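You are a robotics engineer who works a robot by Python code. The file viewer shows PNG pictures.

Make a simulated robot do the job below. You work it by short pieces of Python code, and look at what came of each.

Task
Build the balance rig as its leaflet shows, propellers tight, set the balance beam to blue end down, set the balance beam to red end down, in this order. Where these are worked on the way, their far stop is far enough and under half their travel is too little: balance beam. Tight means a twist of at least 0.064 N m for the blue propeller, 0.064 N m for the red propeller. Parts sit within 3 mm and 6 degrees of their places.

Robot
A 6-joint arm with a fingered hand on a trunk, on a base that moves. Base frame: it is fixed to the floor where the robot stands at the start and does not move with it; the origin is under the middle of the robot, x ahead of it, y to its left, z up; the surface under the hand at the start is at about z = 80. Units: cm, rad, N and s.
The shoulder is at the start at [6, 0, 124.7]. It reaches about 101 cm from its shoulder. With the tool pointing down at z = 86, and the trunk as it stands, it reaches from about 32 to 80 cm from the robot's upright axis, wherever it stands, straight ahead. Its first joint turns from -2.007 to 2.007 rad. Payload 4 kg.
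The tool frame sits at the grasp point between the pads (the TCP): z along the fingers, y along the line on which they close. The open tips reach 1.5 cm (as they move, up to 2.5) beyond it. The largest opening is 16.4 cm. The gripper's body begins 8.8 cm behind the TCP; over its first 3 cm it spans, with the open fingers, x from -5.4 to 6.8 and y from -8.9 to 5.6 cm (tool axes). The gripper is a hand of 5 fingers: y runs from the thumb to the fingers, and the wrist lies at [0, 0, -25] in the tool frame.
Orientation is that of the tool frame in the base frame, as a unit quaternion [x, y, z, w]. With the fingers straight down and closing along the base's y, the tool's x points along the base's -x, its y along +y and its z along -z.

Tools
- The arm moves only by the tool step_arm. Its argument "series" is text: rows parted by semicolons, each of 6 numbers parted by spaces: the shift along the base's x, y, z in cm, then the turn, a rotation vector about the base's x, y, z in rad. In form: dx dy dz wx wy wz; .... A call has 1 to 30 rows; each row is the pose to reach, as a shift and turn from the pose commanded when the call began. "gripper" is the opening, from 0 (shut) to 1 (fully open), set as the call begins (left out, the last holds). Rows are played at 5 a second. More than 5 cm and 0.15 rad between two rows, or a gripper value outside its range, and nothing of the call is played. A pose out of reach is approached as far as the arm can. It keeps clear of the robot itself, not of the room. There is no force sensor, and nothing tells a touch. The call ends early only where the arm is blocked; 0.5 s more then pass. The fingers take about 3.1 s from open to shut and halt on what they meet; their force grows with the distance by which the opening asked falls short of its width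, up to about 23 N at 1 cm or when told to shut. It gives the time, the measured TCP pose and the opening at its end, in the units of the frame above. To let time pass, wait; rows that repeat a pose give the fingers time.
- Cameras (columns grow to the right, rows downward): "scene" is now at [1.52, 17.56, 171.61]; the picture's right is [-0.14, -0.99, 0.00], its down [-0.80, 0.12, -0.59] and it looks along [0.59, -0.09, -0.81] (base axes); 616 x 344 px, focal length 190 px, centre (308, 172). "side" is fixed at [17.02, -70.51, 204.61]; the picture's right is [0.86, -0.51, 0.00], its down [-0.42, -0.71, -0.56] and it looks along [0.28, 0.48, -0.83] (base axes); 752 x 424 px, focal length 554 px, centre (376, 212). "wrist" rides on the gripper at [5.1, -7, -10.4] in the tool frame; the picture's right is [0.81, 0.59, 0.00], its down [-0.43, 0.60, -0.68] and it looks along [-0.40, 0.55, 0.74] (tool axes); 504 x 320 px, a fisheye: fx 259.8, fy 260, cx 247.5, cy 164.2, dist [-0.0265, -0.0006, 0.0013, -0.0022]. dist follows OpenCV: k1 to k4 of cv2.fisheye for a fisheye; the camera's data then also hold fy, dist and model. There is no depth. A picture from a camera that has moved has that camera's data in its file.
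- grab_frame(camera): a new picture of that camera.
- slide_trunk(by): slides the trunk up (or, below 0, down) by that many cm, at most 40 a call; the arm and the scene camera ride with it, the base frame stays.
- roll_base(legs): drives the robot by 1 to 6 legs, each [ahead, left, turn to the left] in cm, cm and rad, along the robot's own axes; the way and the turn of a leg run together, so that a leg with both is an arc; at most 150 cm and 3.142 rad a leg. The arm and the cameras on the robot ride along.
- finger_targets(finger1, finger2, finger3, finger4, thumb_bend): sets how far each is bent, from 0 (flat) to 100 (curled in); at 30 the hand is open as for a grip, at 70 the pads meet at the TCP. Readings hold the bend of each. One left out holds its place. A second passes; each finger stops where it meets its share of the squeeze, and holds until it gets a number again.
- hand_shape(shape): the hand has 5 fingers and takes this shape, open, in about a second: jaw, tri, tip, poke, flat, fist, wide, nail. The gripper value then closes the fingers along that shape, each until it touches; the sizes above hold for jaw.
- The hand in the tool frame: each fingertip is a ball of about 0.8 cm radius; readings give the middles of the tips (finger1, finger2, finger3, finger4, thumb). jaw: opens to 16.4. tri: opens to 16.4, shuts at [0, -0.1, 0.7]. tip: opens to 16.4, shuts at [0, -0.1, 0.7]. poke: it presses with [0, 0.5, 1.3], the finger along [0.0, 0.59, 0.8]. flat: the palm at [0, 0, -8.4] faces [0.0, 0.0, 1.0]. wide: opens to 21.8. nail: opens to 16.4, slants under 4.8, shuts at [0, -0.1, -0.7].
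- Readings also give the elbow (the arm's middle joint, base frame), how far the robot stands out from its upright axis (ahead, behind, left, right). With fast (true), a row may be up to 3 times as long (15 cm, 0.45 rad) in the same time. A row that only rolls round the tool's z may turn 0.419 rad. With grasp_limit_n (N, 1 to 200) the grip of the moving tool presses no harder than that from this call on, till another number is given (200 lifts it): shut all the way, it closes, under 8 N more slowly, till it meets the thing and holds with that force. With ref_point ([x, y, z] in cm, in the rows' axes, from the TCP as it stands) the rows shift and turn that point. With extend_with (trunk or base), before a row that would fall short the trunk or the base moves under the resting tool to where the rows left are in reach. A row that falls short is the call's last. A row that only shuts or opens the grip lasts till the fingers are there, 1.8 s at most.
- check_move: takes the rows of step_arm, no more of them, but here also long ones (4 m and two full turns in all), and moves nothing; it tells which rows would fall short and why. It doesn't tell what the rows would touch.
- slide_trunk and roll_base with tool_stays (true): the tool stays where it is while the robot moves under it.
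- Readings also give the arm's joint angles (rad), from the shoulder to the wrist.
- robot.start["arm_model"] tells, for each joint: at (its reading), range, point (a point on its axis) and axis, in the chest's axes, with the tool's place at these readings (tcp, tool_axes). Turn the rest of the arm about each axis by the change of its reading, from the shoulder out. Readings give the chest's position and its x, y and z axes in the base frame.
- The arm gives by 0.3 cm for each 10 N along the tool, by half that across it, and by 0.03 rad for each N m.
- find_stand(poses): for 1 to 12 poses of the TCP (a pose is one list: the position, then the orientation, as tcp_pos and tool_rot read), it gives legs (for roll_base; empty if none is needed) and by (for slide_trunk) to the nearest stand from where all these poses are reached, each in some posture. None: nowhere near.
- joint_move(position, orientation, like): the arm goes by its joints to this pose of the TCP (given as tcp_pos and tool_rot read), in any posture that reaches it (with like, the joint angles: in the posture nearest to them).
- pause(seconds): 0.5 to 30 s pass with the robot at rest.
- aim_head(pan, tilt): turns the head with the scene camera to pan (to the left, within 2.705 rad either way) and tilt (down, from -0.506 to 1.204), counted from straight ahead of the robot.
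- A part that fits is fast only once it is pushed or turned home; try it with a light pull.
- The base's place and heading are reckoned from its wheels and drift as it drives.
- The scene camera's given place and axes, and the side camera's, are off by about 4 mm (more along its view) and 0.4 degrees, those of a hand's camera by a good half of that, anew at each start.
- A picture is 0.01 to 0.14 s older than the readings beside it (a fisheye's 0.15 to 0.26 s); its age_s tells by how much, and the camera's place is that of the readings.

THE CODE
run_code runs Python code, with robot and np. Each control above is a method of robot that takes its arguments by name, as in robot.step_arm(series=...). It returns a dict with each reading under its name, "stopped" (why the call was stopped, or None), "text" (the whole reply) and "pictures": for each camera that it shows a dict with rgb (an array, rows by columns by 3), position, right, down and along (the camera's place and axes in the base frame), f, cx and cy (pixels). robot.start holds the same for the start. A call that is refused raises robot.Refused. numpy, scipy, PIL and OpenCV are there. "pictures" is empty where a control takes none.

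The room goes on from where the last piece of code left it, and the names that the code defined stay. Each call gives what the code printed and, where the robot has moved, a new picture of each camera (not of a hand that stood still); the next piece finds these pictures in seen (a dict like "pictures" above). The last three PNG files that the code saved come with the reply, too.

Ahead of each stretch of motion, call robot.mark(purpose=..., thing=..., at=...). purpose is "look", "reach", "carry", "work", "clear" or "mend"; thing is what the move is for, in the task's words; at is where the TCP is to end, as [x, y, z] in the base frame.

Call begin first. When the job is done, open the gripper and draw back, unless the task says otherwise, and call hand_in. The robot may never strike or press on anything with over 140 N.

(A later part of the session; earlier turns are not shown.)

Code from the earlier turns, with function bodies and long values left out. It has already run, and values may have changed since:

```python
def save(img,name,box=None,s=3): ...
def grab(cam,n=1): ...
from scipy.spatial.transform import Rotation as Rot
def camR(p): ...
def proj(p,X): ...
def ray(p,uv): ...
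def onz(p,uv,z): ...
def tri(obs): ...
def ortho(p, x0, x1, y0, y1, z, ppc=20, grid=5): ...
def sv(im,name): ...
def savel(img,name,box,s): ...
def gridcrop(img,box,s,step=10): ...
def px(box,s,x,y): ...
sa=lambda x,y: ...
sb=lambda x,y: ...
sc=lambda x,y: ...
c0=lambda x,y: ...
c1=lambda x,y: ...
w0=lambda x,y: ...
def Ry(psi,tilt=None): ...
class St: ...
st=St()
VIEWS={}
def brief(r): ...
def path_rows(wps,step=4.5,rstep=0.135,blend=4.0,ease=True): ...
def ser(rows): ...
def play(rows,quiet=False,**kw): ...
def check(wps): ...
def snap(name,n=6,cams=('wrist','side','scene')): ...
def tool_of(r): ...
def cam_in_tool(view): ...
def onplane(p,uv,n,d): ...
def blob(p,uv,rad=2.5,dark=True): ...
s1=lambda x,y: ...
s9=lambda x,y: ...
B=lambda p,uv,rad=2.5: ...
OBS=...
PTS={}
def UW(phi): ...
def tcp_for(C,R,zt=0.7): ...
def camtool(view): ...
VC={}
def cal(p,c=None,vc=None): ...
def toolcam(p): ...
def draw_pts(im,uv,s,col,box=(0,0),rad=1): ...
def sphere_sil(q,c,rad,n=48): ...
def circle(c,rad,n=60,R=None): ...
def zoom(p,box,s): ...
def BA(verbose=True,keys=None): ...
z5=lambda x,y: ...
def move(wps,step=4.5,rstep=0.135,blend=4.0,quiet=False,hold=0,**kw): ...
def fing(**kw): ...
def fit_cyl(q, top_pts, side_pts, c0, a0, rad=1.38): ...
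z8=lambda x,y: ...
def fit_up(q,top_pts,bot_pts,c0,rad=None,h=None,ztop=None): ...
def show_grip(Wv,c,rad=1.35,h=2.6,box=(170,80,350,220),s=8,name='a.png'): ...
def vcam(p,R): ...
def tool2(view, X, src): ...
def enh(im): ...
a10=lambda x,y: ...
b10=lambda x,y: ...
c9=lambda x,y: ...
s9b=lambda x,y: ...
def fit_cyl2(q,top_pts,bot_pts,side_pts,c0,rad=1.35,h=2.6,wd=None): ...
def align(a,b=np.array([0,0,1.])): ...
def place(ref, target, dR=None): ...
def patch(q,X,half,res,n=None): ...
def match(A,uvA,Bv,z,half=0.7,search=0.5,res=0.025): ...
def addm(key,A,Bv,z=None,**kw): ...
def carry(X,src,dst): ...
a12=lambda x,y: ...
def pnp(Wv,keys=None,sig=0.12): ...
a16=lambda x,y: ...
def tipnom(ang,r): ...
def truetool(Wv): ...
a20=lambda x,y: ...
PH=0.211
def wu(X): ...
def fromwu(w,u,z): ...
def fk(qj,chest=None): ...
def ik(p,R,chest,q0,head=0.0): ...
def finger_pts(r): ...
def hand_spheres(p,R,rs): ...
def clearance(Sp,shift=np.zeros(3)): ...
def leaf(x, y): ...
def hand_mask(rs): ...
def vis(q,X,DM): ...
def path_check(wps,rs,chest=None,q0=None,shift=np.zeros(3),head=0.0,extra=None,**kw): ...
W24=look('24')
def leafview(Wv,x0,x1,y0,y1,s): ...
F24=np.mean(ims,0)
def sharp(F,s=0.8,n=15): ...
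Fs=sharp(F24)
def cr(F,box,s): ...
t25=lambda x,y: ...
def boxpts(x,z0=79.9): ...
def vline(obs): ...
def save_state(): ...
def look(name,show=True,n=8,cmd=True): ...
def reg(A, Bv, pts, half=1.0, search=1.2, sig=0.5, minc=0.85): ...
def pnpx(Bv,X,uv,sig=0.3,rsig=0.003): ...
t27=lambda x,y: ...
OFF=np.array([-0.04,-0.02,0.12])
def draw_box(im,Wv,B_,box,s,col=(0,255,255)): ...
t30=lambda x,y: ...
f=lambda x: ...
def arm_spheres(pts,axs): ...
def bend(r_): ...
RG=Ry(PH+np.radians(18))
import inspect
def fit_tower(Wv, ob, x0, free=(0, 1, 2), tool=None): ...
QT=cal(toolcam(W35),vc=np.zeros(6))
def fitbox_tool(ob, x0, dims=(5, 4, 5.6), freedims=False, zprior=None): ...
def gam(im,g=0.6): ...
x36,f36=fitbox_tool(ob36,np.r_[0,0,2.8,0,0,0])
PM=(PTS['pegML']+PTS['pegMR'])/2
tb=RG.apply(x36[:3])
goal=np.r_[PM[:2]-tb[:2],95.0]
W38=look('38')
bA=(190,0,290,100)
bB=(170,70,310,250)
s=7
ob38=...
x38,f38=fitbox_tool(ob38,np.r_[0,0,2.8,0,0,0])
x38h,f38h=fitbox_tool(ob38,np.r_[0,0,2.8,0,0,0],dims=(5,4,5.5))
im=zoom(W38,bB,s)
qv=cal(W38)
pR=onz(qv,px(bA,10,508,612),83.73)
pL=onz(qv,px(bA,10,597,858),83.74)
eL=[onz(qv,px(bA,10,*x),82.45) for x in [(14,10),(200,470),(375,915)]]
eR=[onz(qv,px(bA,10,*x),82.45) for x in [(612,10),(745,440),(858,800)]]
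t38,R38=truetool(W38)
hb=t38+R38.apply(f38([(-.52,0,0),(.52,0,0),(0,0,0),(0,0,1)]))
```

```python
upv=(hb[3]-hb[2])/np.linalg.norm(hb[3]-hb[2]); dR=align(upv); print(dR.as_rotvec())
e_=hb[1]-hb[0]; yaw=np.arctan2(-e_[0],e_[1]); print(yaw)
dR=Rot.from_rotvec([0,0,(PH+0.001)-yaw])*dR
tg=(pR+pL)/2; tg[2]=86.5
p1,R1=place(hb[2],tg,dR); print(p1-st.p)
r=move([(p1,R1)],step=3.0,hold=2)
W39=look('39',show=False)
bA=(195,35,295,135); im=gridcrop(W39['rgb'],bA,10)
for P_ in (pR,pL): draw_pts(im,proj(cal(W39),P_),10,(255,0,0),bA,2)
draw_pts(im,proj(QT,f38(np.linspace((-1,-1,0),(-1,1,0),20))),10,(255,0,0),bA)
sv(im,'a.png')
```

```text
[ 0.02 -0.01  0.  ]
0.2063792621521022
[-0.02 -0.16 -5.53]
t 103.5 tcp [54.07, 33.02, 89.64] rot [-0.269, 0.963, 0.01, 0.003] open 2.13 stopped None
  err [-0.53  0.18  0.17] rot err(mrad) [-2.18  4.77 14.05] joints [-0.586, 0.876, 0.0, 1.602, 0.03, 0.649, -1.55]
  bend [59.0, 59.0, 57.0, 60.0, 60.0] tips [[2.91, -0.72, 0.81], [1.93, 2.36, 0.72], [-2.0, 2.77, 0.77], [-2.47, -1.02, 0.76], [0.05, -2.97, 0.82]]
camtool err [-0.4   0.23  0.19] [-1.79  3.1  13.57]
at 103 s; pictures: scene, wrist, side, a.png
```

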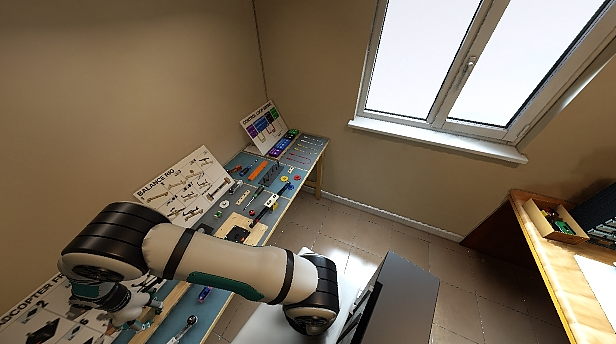

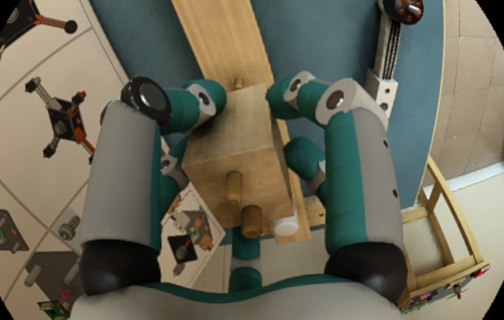

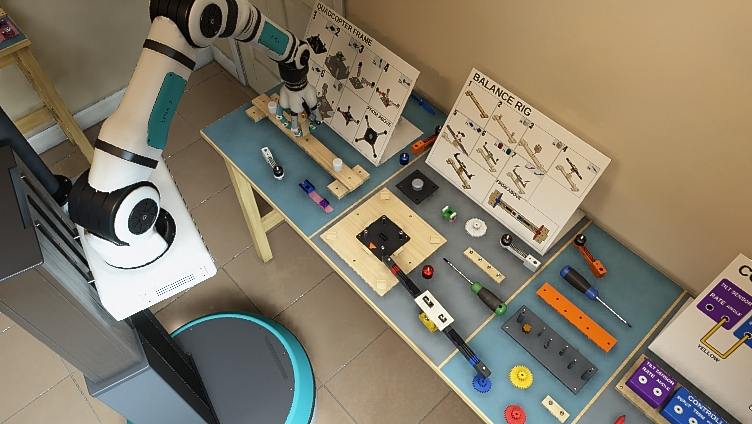

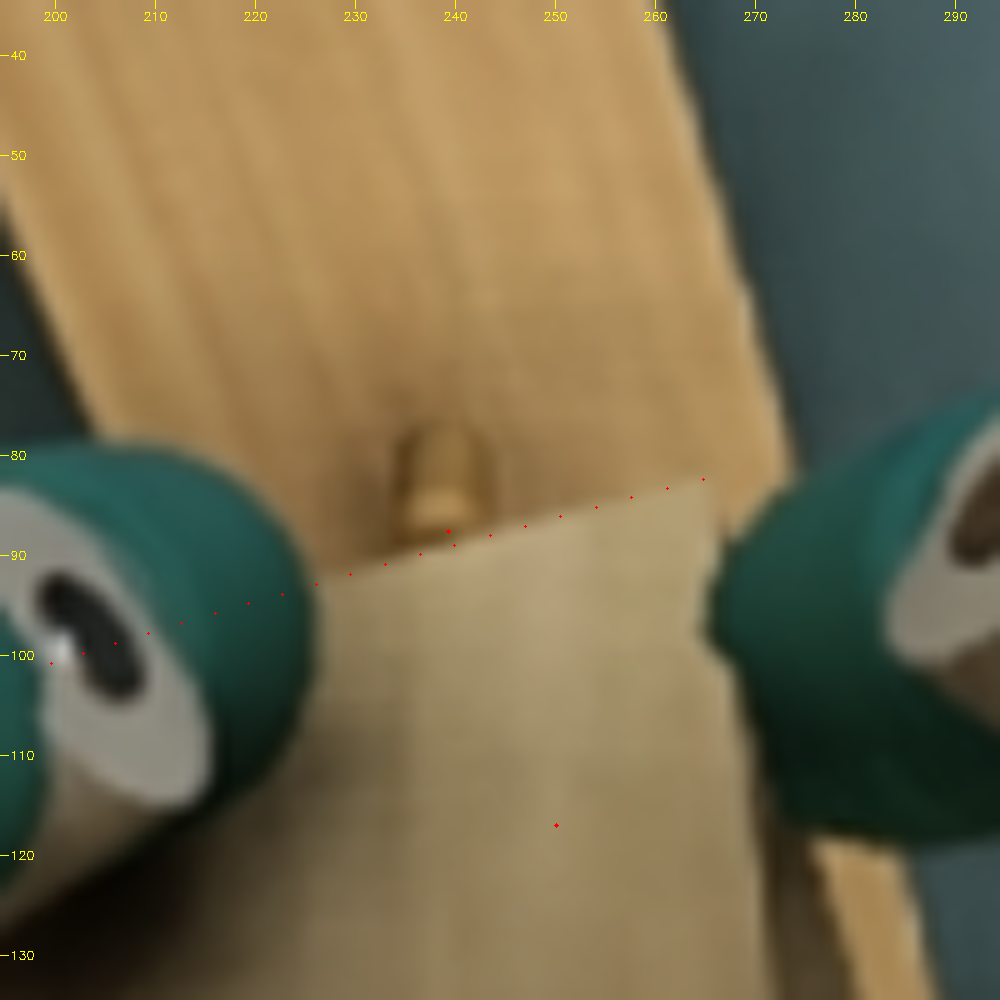

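```python
qv=cal(W39); pR2=onz(qv,px(bA,10,442,528),83.73); t39,R39=truetool(W39)
hb2=t39+R39.apply(f38([(-.52,0,0),(.52,0,0),(0,0,0),(0,0,1)])); print(wu(pR2),wu(hb2))
dxy=(pR2-hb2[0]); dxy[2]=0; print(dxy)
dxy=np.clip(dxy,-0.1,0.1)*0.7
robot.mark(purpose='work',thing='tower',at=[float(x) for x in st.p+[0,0,82.45-hb2[2][2]]])
p0=st.p+dxy; zb=hb2[2][2]
rows=[(p0+[0,0,z_-zb],st.R) for z_ in (85.4,84.5,84.0,83.5,83.0,82.5,82.1,81.85,81.85)]
r=play(rows)
W40=look('40',show=True)
```

```text
[60.48 19.88 83.73] [[60.45 19.9  86.5 ]
 [60.44 22.5  86.5 ]
 [60.44 21.2  86.5 ]
 [60.43 21.21 92.1 ]]
[ 0.03 -0.01  0.  ]
t 105.5 tcp [54.17, 33.15, 85.22] rot [-0.269, 0.963, 0.013, 0.004] open 2.17 stopped None
  err [-0.45  0.31  0.4 ] rot err(mrad) [ 4.14  4.42 14.07] joints [-0.585, 0.974, 0.0, 1.562, 0.038, 0.586, -1.56]
  bend [58.0, 58.0, 57.0, 61.0, 58.0] tips [[3.07, -1.19, 0.65], [1.75, 2.68, 0.77], [-2.04, 2.76, 0.74], [-2.65, -0.66, 0.75], [-0.04, -3.19, 0.64]]
camtool err [-0.28  0.26  0.31] [ 2.82  1.74 12.22]
at 106 s; pictures: scene, wrist, side, w.png
```

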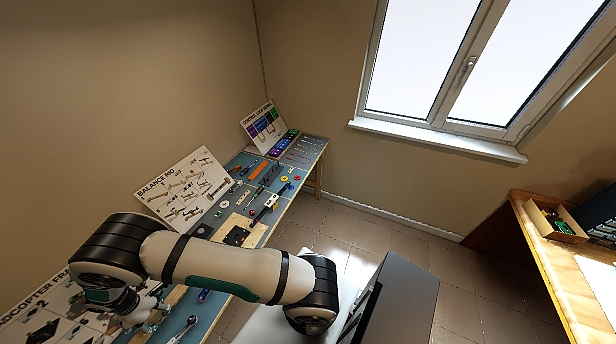

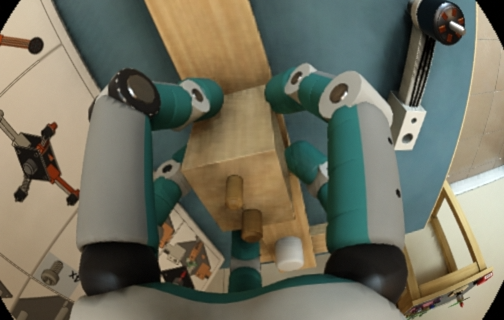

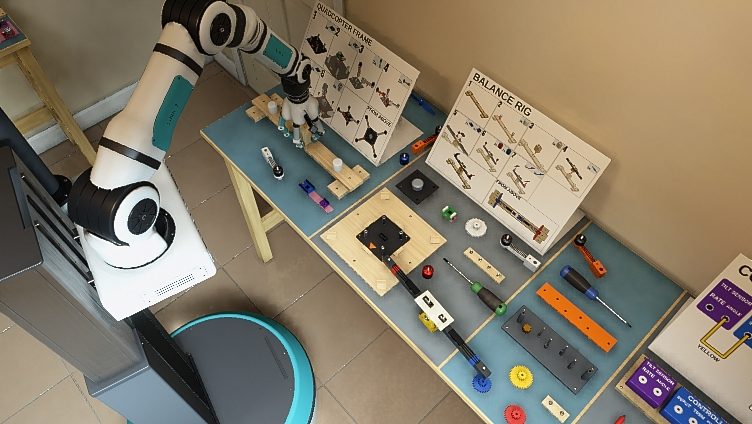

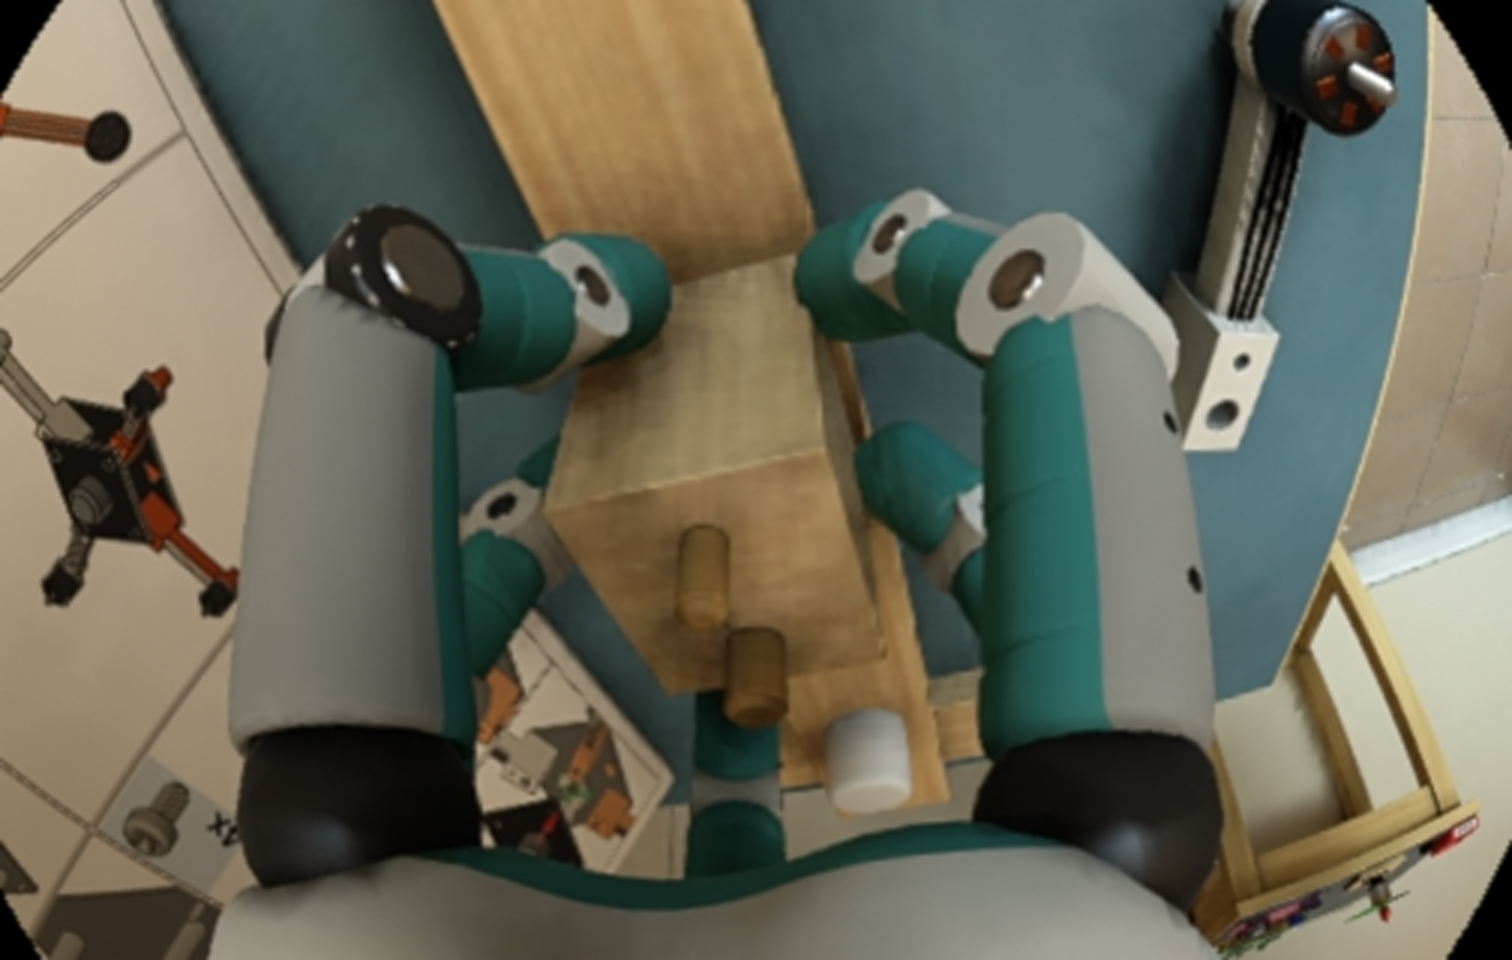

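```python
bB=(170,70,310,250); s=7
sv(gridcrop(gam(W40['rgb'],0.8),bB,7),'b.png')
save(VIEWS['40']['side']['rgb'],'d.png',(250,80,370,200),8)
```

```text
at 106 s; pictures: b.png, d.png
```

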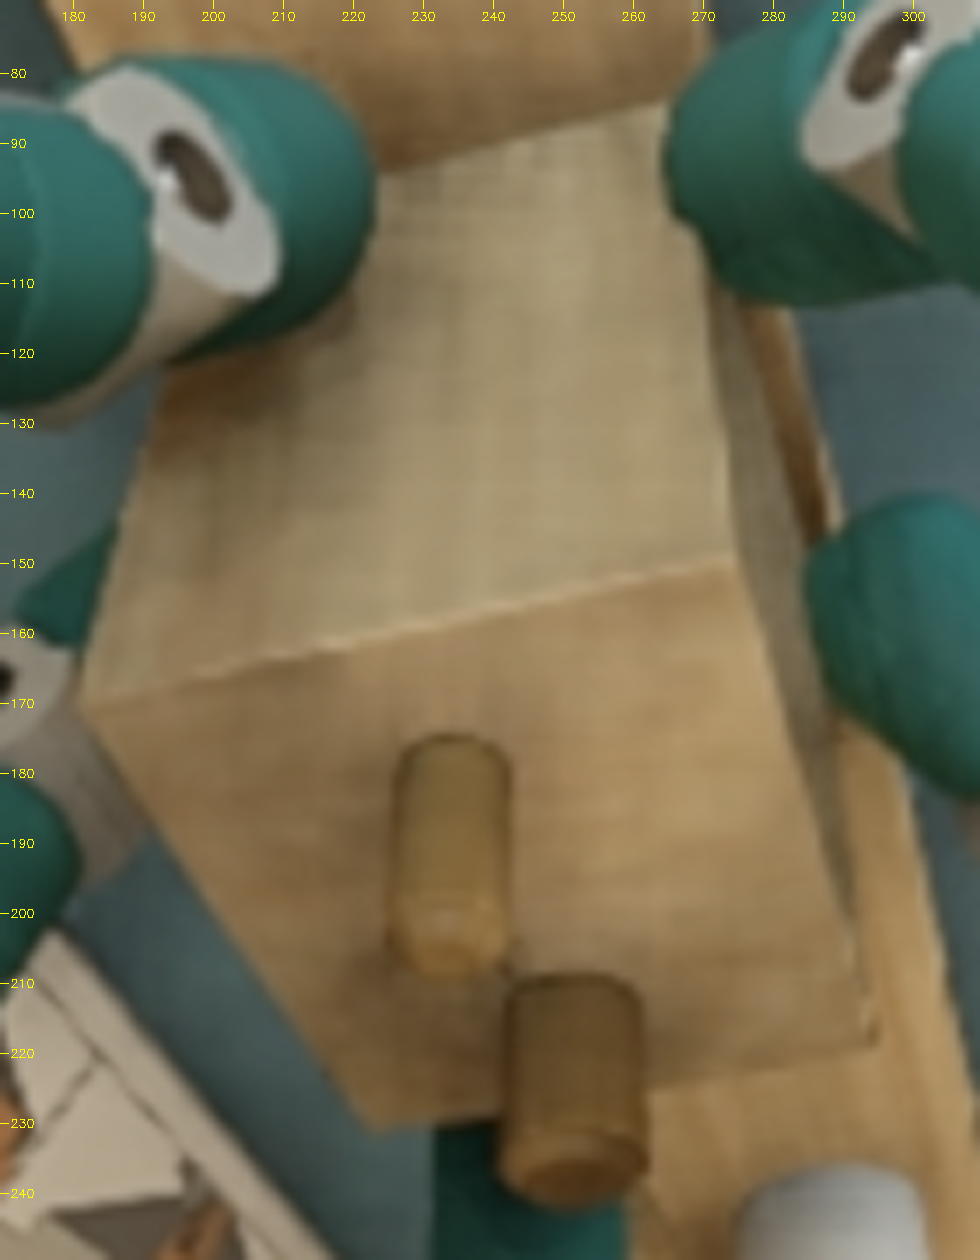

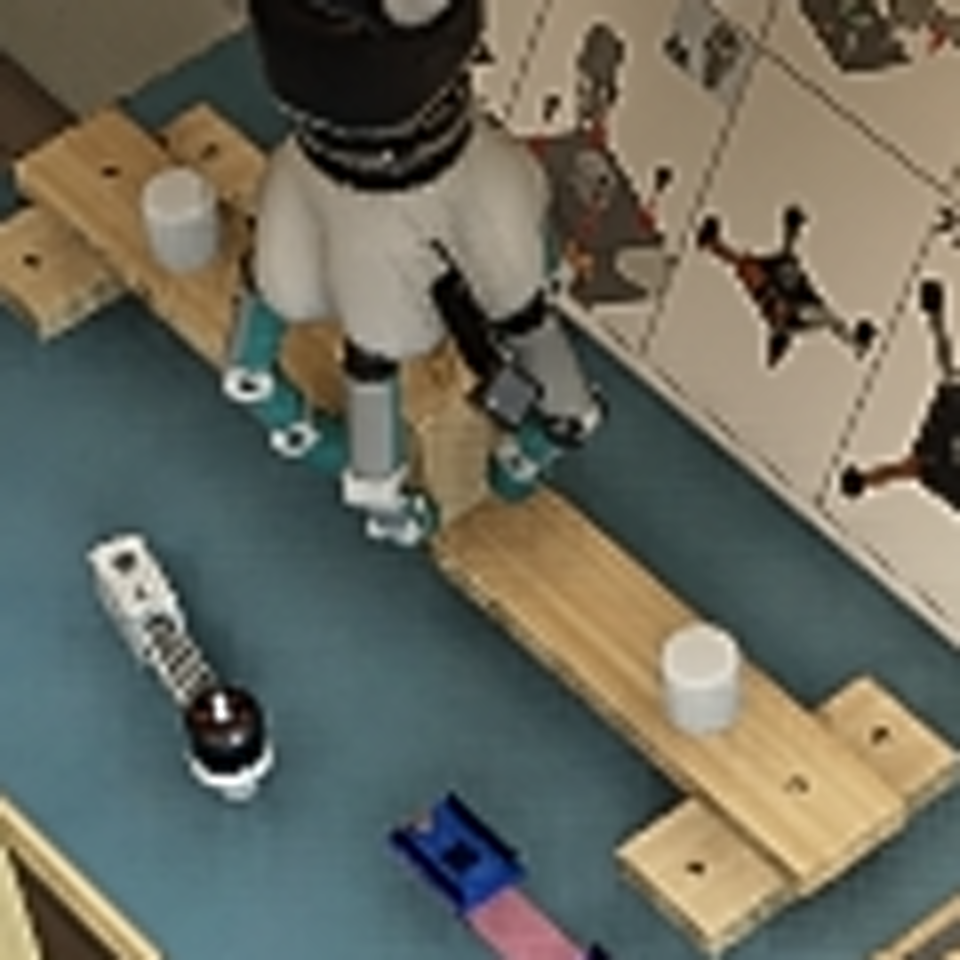

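```python
ob40={(-1,-1,1):px(bB,s,738,560),(-1,1,1):px(bB,s,76,712),(1,1,1):px(bB,s,372,1133),(1,-1,1):px(bB,s,880,1046),(-1,-1,0):px(bB,s,675,101)}
x40,f40=fitbox_tool(ob40,np.r_[0,0,2.8,0,0,0]); print(x40,x38)
t40,R40=truetool(W40)
print(wu(t40+R40.apply(f40([(0,0,0),(0,0,1)]))))
qv=cal(W40)
for z_ in(82.2,82.45,82.7):
    eL=[onz(qv,w0(*x),z_) for x in [(436,4),(480,110),(535,228)]]; eR=[onz(qv,w0(*x),z_) for x in [(750,4),(785,110),(812,215)]]
    print(z_,wu(np.array(eL))[:,0],wu(np.array(eR))[:,0])
qv=cal(W38)
for z_ in(82.2,82.45,82.7):
    eL=[onz(qv,px((190,0),10,*x),z_) for x in [(14,10),(200,470),(375,915)]]; eR=[onz(qv,px((190,0),10,*x),z_) for x in [(612,10),(745,440),(858,800)]]
    print(z_,wu(np.array(eL))[:,0],wu(np.array(eR))[:,0])
```

```text
res [-0.1  0.1  0.4 -0.2  0.3  0.1 -0.3  0.4 -0.2 -0.4]
[-0.24  0.33  2.69  0.03  0.01  0.02] [-0.3   0.38  2.98  0.02  0.01  0.01]
[[60.44 21.13 82.14]
 [60.38 21.15 87.74]]
82.2 [62.79 62.86 62.88] [57.94 57.93 58.  ]
82.45 [62.68 62.76 62.78] [57.93 57.92 57.99]
82.7 [62.58 62.66 62.67] [57.93 57.91 57.98]
82.2 [62.86 62.88 62.92] [58.   58.05 58.  ]
82.45 [62.81 62.82 62.86] [58.   58.05 58.  ]
82.7 [62.75 62.76 62.8 ] [57.99 58.04 57.99]
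at 106 s; pictures: none, as the robot has not moved
```

```python
pz=st.p.copy()
r=play([(pz+[0,0,-0.35],st.R),(pz+[0,0,-0.35],st.R)])
r=play([(pz+[0,0,0.3],st.R),(pz+[0,0,0.85],st.R),(pz+[0,0,0.85],st.R),(pz+[0,0,0.85],st.R)])
W41=look('41',show=False)
sv(gridcrop(gam(W41['rgb'],0.8),bB,7),'b.png')
```

```text
t 106.0 tcp [54.3, 33.11, 84.96] rot [-0.268, 0.963, 0.013, 0.005] open 2.17 stopped None
  err [-0.32  0.27  0.49] rot err(mrad) [ 4.67  2.51 12.12] joints [-0.585, 0.981, 0.0, 1.555, 0.038, 0.586, -1.562]
  bend [58.0, 58.0, 57.0, 61.0, 58.0] tips [[3.07, -1.19, 0.65], [1.75, 2.68, 0.77], [-2.04, 2.76, 0.74], [-2.65, -0.66, 0.75], [0.02, -3.09, 0.64]]
t 106.9 tcp [54.22, 33.11, 85.46] rot [-0.268, 0.963, 0.01, 0.004] open 2.12 stopped None
  err [-0.4   0.27 -0.21] rot err(mrad) [-1.64  2.87 12.11] joints [-0.586, 0.965, 0.0, 1.566, 0.033, 0.595, -1.555]
  bend [58.0, 58.0, 56.0, 60.0, 58.0] tips [[3.12, -1.19, 0.74], [1.8, 2.65, 0.75], [-2.19, 2.8, 0.84], [-2.7, -0.59, 0.71], [0.02, -3.09, 0.64]]
camtool err [-0.32  0.27 -0.02] [-2.76  4.44 14.39]
at 107 s; pictures: scene, wrist, side, b.png
```

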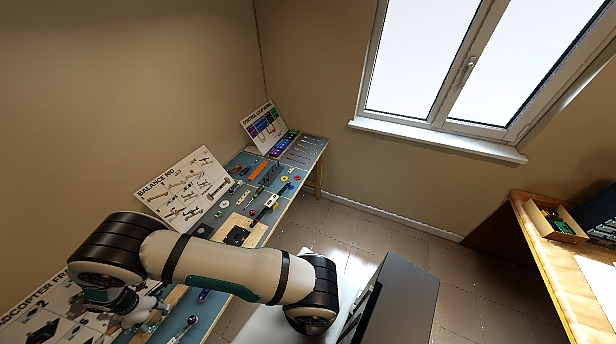

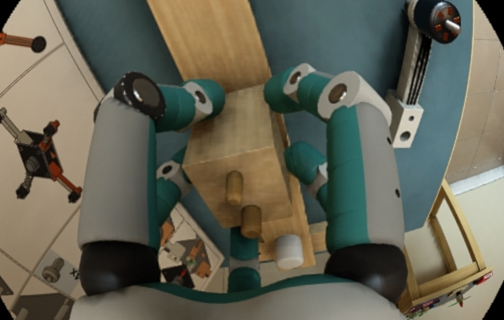

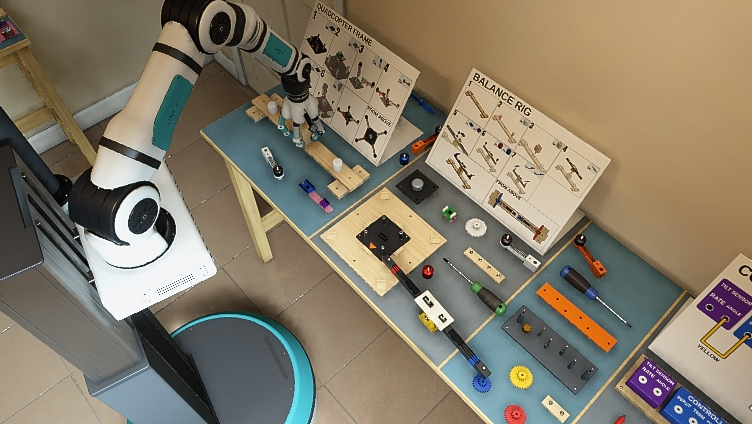

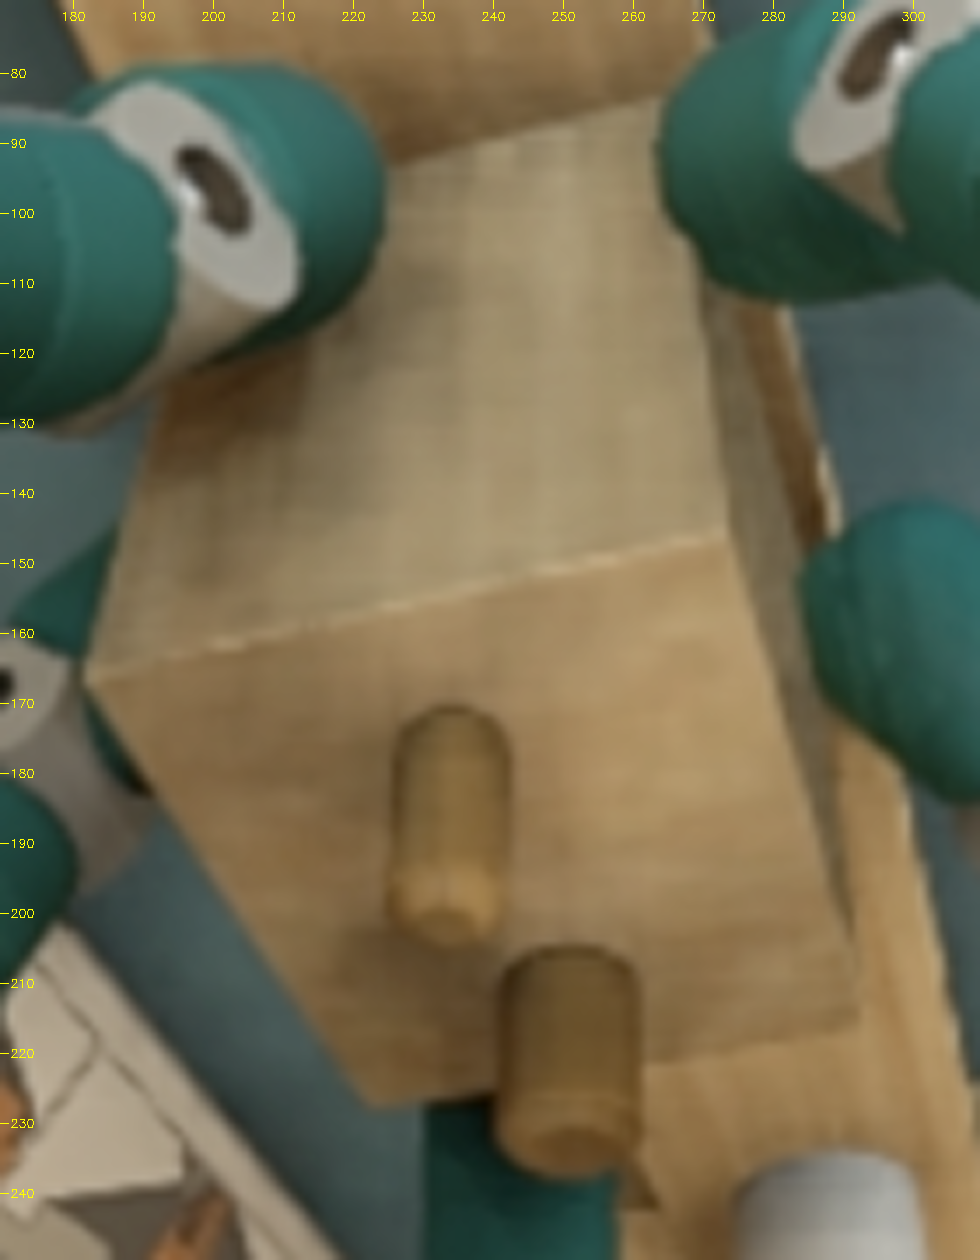

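```python
save_state() if callable(save_state) else None
TOWER=dict(c=(pR+pL)/2)
ims=[]
for k in VIEWS:
    if 'wrist' in VIEWS[k]:
        p=VIEWS[k]['wrist']; uv=proj(cal(p),np.array([55.9,-31.5,83.0]))[0]
        d=np.linalg.norm(p['position']-[55.9,-31.5,83]); 
        if 0<uv[0]<504 and 0<uv[1]<320 and d<45: print(k,np.round(uv),round(d,1),np.round(p['position'],1))
save(VIEWS['41']['side']['rgb'],'d.png',(370,245,510,395),8)
```

```text
1 [268.   9.] 27.7 [ 56.4 -36.  110.3]
2 [272.   7.] 17.5 [ 61.4 -33.2  99.6]
3 [286.  18.] 13.9 [ 60.3 -33.4  96.1]
4 [313.  62.] 17.2 [ 60.7 -37.5  98.4]
5 [333.  82.] 13.8 [ 59.7 -37.8  94.7]
6 [333.  85.] 13.7 [ 59.5 -37.8  94.6]
7 [325.  75.] 12.4 [ 57.8 -37.   94. ]
16 [361. 136.] 22.2 [ 59.6 -45.8  99.6]
17 [386. 185.] 18.8 [ 58.2 -46.4  94.2]
18 [366. 137.] 22.1 [ 59.9 -46.   99.1]
at 107 s; pictures: d.png
```

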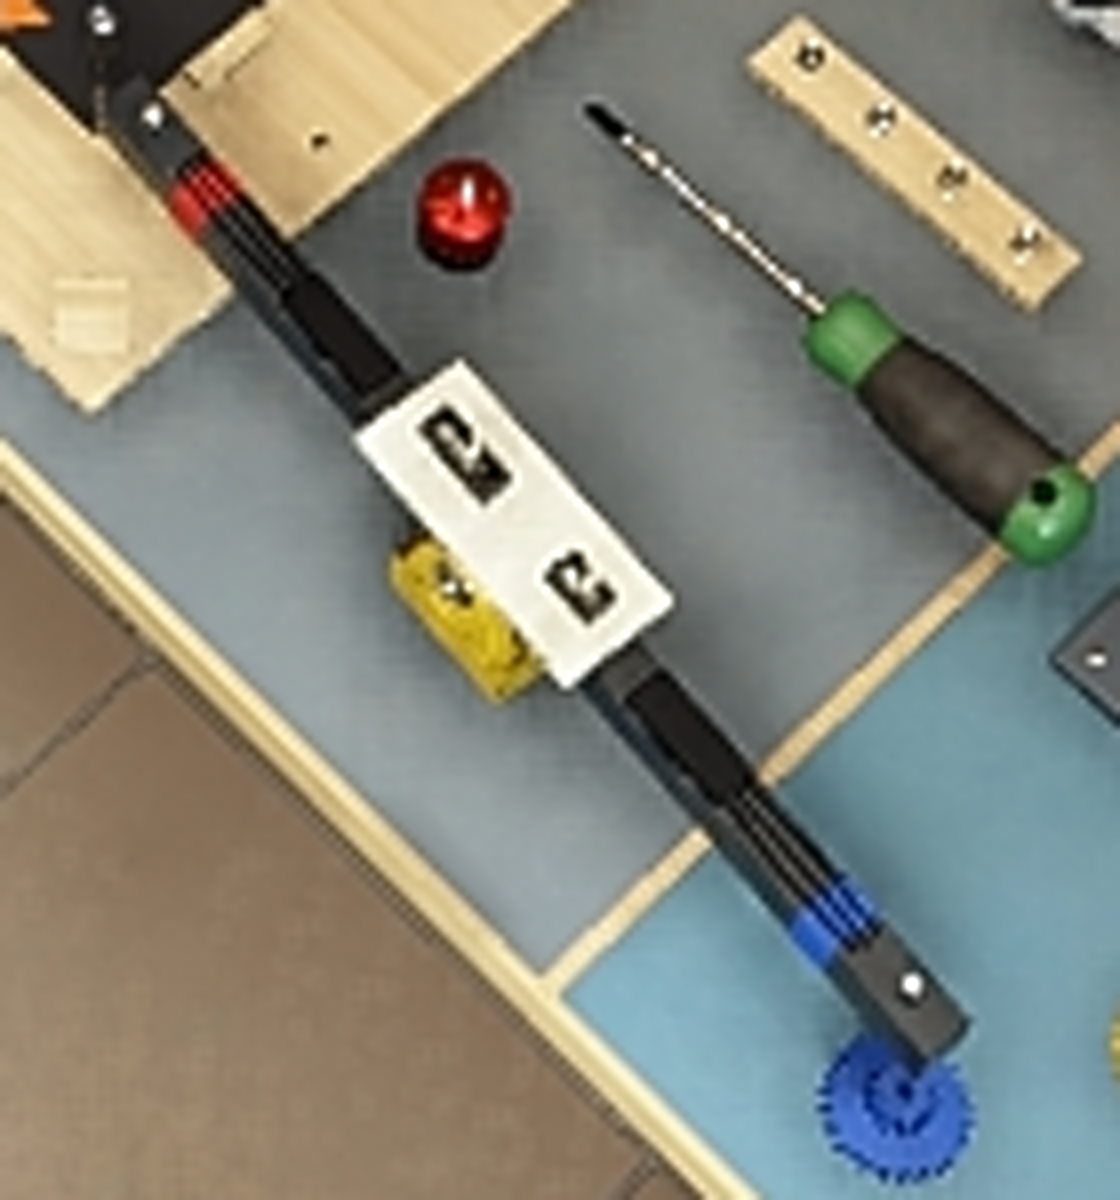

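```python
sv(np.vstack([np.hstack([zoom(VIEWS['4']['wrist'],(230,0,430,160),4),zoom(VIEWS['7']['wrist'],(240,0,440,160),4)]),np.hstack([zoom(VIEWS['16']['wrist'],(290,50,490,210),4),zoom(VIEWS['17']['wrist'],(300,100,500,260),4)])]),'a.png')
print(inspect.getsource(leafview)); print(type(Fs), getattr(Fs,'shape',None), getattr(F24,'shape',None))
sv(Fs if Fs.dtype==np.uint8 else np.clip(Fs,0,255).astype(np.uint8),'b.png')
```

```text
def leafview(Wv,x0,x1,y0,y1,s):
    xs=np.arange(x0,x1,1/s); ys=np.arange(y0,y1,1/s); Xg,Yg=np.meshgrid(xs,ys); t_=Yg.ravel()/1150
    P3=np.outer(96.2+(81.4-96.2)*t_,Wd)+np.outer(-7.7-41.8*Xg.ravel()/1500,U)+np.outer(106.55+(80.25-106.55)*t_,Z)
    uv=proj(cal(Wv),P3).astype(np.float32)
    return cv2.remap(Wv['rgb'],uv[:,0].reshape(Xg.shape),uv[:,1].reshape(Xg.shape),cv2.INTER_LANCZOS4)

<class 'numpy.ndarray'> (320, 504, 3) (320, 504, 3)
at 107 s; pictures: a.png, b.png
```

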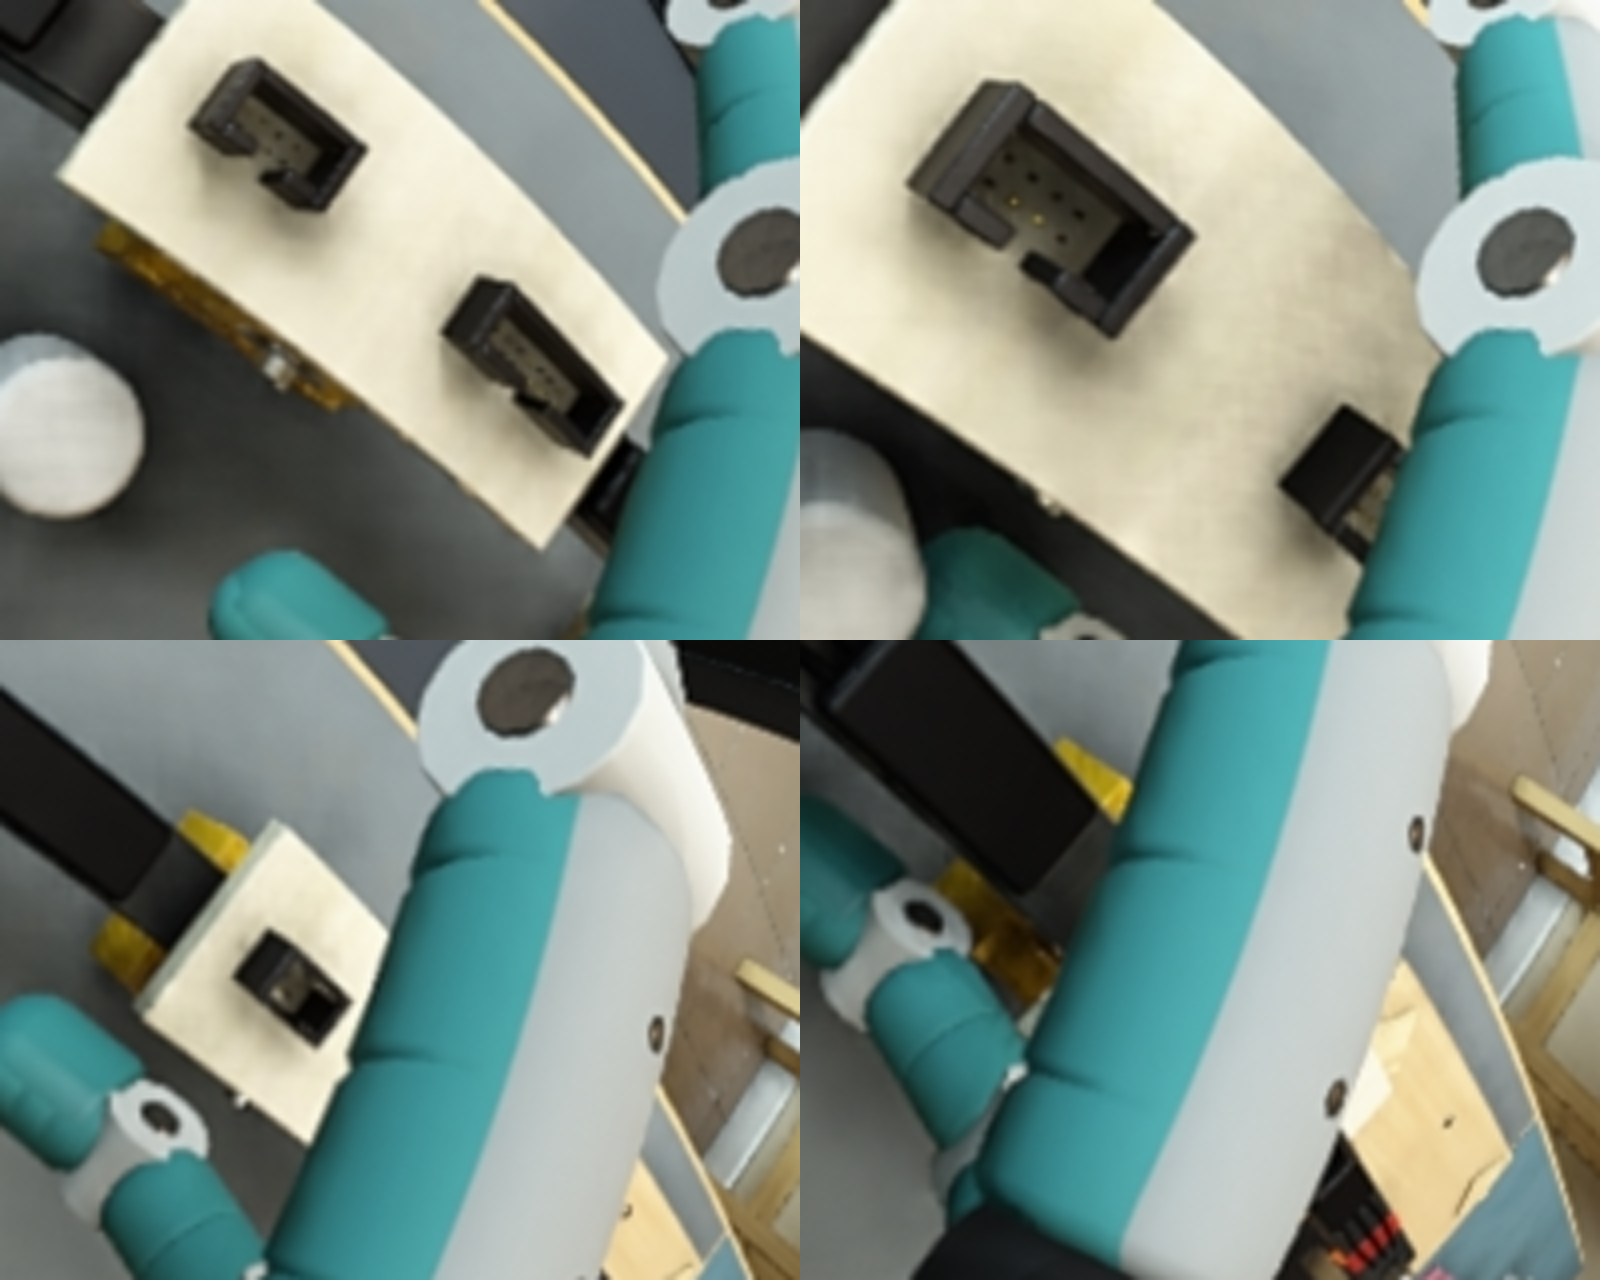

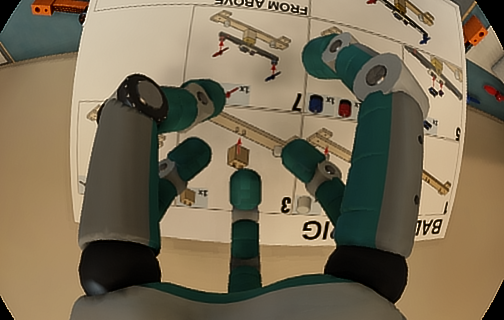

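```python
Wf=dict(W24); Wf['rgb']=Fs
sv(leafview(Wf,0,1500,0,1150,1.0),'a.png')
ims=[]
for k in VIEWS:
    if 'scene' in VIEWS[k]:
        p=VIEWS[k]['scene']; uv=proj(cal(p),np.array([55.9,-31.5,83.0]))[0]; print(k,np.round(uv),np.round(p['position']),end='; ')
p=VIEWS['34']['scene']; save(p['rgb'],'b.png',(290,175,350,245),14)
```

```text
Traceback (most recent call last):
  File "code94", line 2, in <module>
    sv(leafview(Wf,0,1500,0,1150,1.0),'a.png')
    ~~^^^^^^^^^^^^^^^^^^^^^^^^^^^^^^^^^^^^^^^^
  File "code3", line 43, in sv
    def sv(im,name): Image.fromarray(im).save(name)
                     ~~~~~~~~~~~~~~~^^^^
TypeError: Cannot handle this data type: (1, 1, 3), <f4
at 107 s; pictures: none, as the robot has not moved
```

```python
Wf=dict(W24); Wf['rgb']=np.clip(Fs,0,255).astype(np.uint8)
sv(enh(leafview(Wf,0,1500,0,1150,1.0)),'a.png')
for k in VIEWS:
    if 'scene' in VIEWS[k]:
        p=VIEWS[k]['scene']; uv=proj(cal(p),np.array([55.9,-31.5,83.0]))[0]; print(k,np.round(uv),np.round(p['position']),end='; ')
p=VIEWS['41']['scene']; save(p['rgb'],'b.png',(235,180,295,240),14)
```

```text
0 [379. 177.] [  2.  18. 172.]; 1 [271. 204.] [ -1.  12. 173.]; 2 [271. 204.] [ -1.  12. 173.]; 3 [271. 204.] [ -1.  12. 173.]; 4 [271. 204.] [ -1.  12. 173.]; 5 [271. 204.] [ -1.  12. 173.]; 6 [271. 204.] [ -1.  12. 173.]; 7 [271. 204.] [ -1.  12. 173.]; 8 [271. 204.] [ -1.  12. 173.]; 9 [271. 203.] [ -1.  12. 173.]; 10 [271. 203.] [ -1.  12. 173.]; 11 [271. 203.] [ -1.  12. 173.]; 12 [271. 203.] [ -1.  12. 173.]; 13 [271. 204.] [ -1.  12. 173.]; 14 [271. 203.] [ -1.  12. 173.]; 15 [271. 203.] [ -1.  12. 173.]; 16 [271. 204.] [ -1.  12. 173.]; 17 [271. 204.] [ -1.  12. 173.]; 18 [271. 204.] [ -1.  12. 173.]; 19 [271. 204.] [ -1.  12. 173.]; 20 [271. 204.] [ -1.  12. 173.];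 21 [271. 204.] [ -1.  12. 173.]; 22 [271. 204.] [ -1.  12. 173.]; 23 [271. 204.] [ -1.  12. 173.]; 24 [271. 204.] [ -1.  12. 173.]; 25 [271. 204.] [ -1.  12. 173.]; 26 [317. 208.] [ 23.  25. 173.]; 27 [317. 208.] [ 23.  25. 173.]; 28 [317. 208.] [ 23.  25. 173.]; 29 [317. 208.] [ 23.  25. 173.]; 30 [317. 208.] [ 23.  25. 173.]; 31 [317. 208.] [ 23.  25. 173.]; 32 [317. 208.] [ 23.  25. 173.]; 33 [317. 208.] [ 23.  25. 173.]; 34 [317. 208.] [ 23.  25. 173.]; 35 [317. 208.] [ 23.  25. 173.]; 36 [317. 208.] [ 23.  25. 173.]; 37 [317. 208.] [ 23.  25. 173.]; 38 [271. 203.] [ -1.  12. 173.]; 39 [271. 203.] [ -1.  12. 173.]; 40 [271. 203.] [ -1.  12. 173.]; 41 [271. 203.] [ -1.  13. 173.];
at 107 s; pictures: a.png, b.png
```

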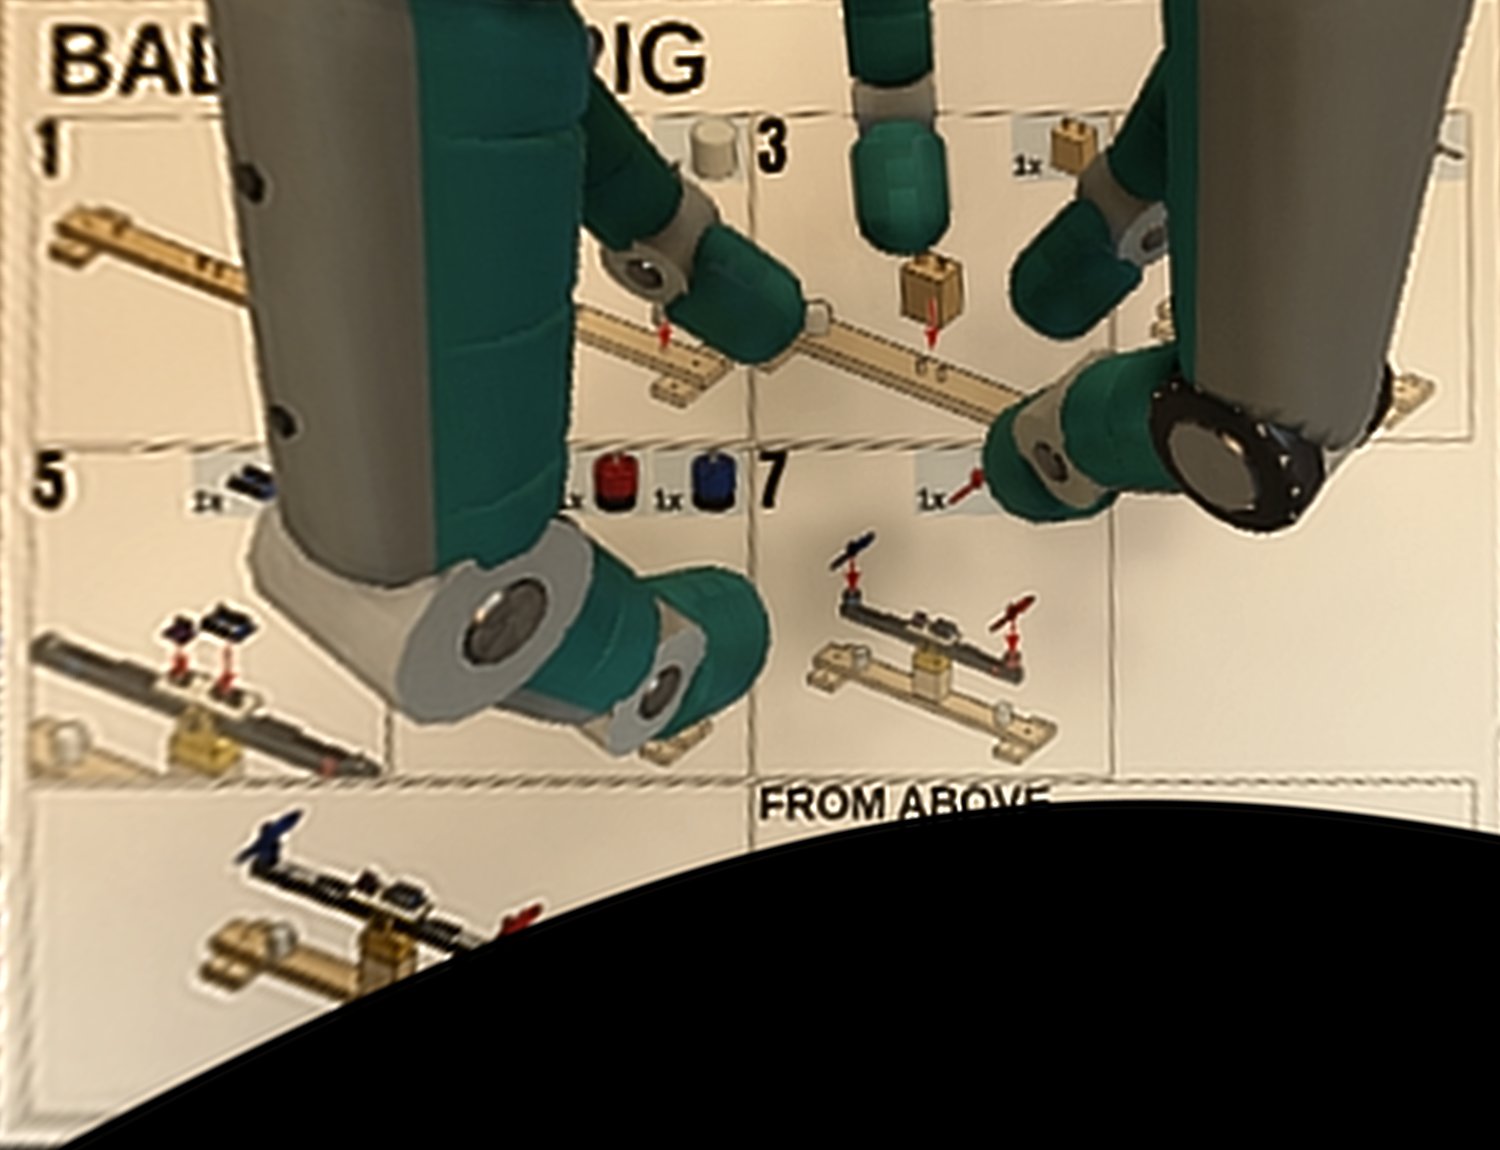

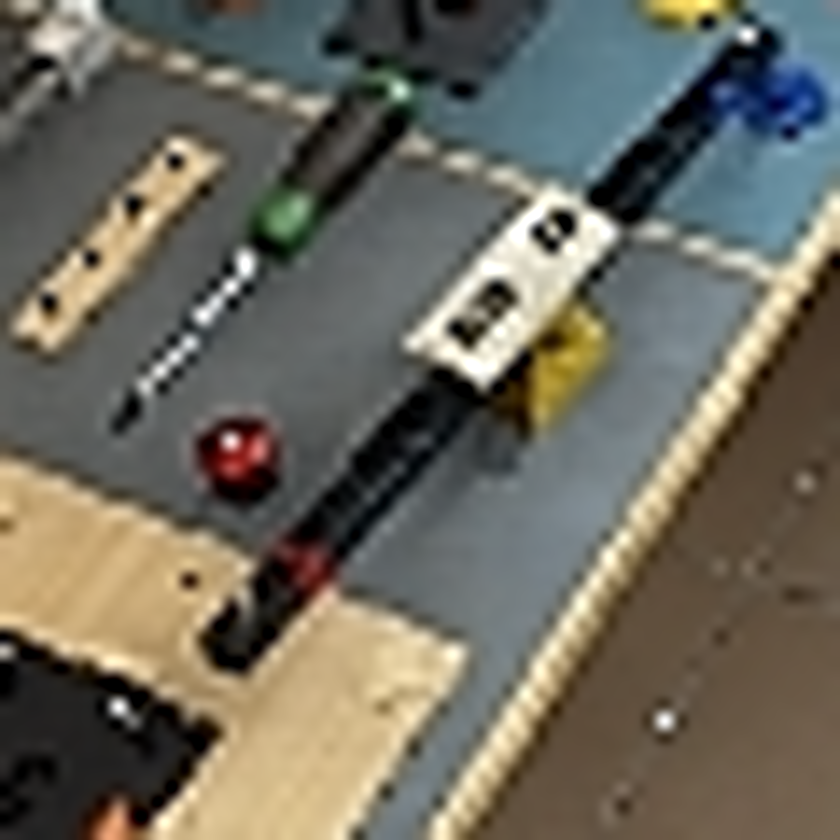

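```python
S41=cal(VIEWS['41']['side']); bx=(370,245); 
dk=np.array([onz(S41,px(bx,8,*x),86.05) for x in [(357,436),(460,358),(675,601),(566,690)]]); print(dk, dk.mean(0), [np.linalg.norm(dk[i]-dk[i-1]) for i in range(4)])
sd=np.array([onz(S41,px(bx,8,*x),85.5) for x in [(152,116),(912,985)]]); print(sd,sd.mean(0),np.linalg.norm(sd[0]-sd[1]))
d_=sd[0]-sd[1]; yawB=np.arctan2(-d_[0],d_[1]); print(yawB)
d_=(dk[0]+dk[1]-dk[2]-dk[3]); print(np.arctan2(-d_[0],d_[1]))
BC=np.r_[dk.mean(0)[:2],79.85]; BA_=np.array([-np.sin(yawB),np.cos(yawB),0]); BX=np.array([np.cos(yawB),np.sin(yawB),0])
def bl(X): X=np.atleast_2d(X)-BC; return np.c_[X@BA_,X@BX,X[:,2]]
print(bl(sd))
print('foot bottom', bl([onz(S41,px(bx,8,*x),79.85) for x in [(390,578),(500,702)]]))
print('bolt',bl([onplane(S41,px(bx,8,455,585),BC-2.1*BX,BX)]))
print('motor',bl([61.6,-21,80]))
sv(gridcrop(VIEWS['41']['side']['rgb'],(410,285,460,340),20,5),'a.png')
```

```text
[[ 53.41 -27.22  86.05]
 [ 57.38 -26.65  86.05]
 [ 58.43 -36.12  86.05]
 [ 54.25 -36.75  86.05]] [ 55.87 -31.68  86.05] [np.float64(9.571756795524973), np.float64(4.003904869606665), np.float64(9.525874705340664), np.float64(4.224156328123656)]
[[ 53.96 -14.86  85.5 ]
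 [ 57.76 -48.37  85.5 ]] [ 55.86 -31.61  85.5 ] 33.722692005976434
0.1127843500012262
0.09949007886247957
[[ 16.93  -0.     5.65]
 [-16.79  -0.     5.65]]
foot bottom [[ 2.55 -1.96  0.  ]
 [-2.44 -1.86  0.  ]]
bolt [[  40.8    46.66 -139.98]]
motor [[9.97 6.9  0.15]]
at 107 s; pictures: a.png
```

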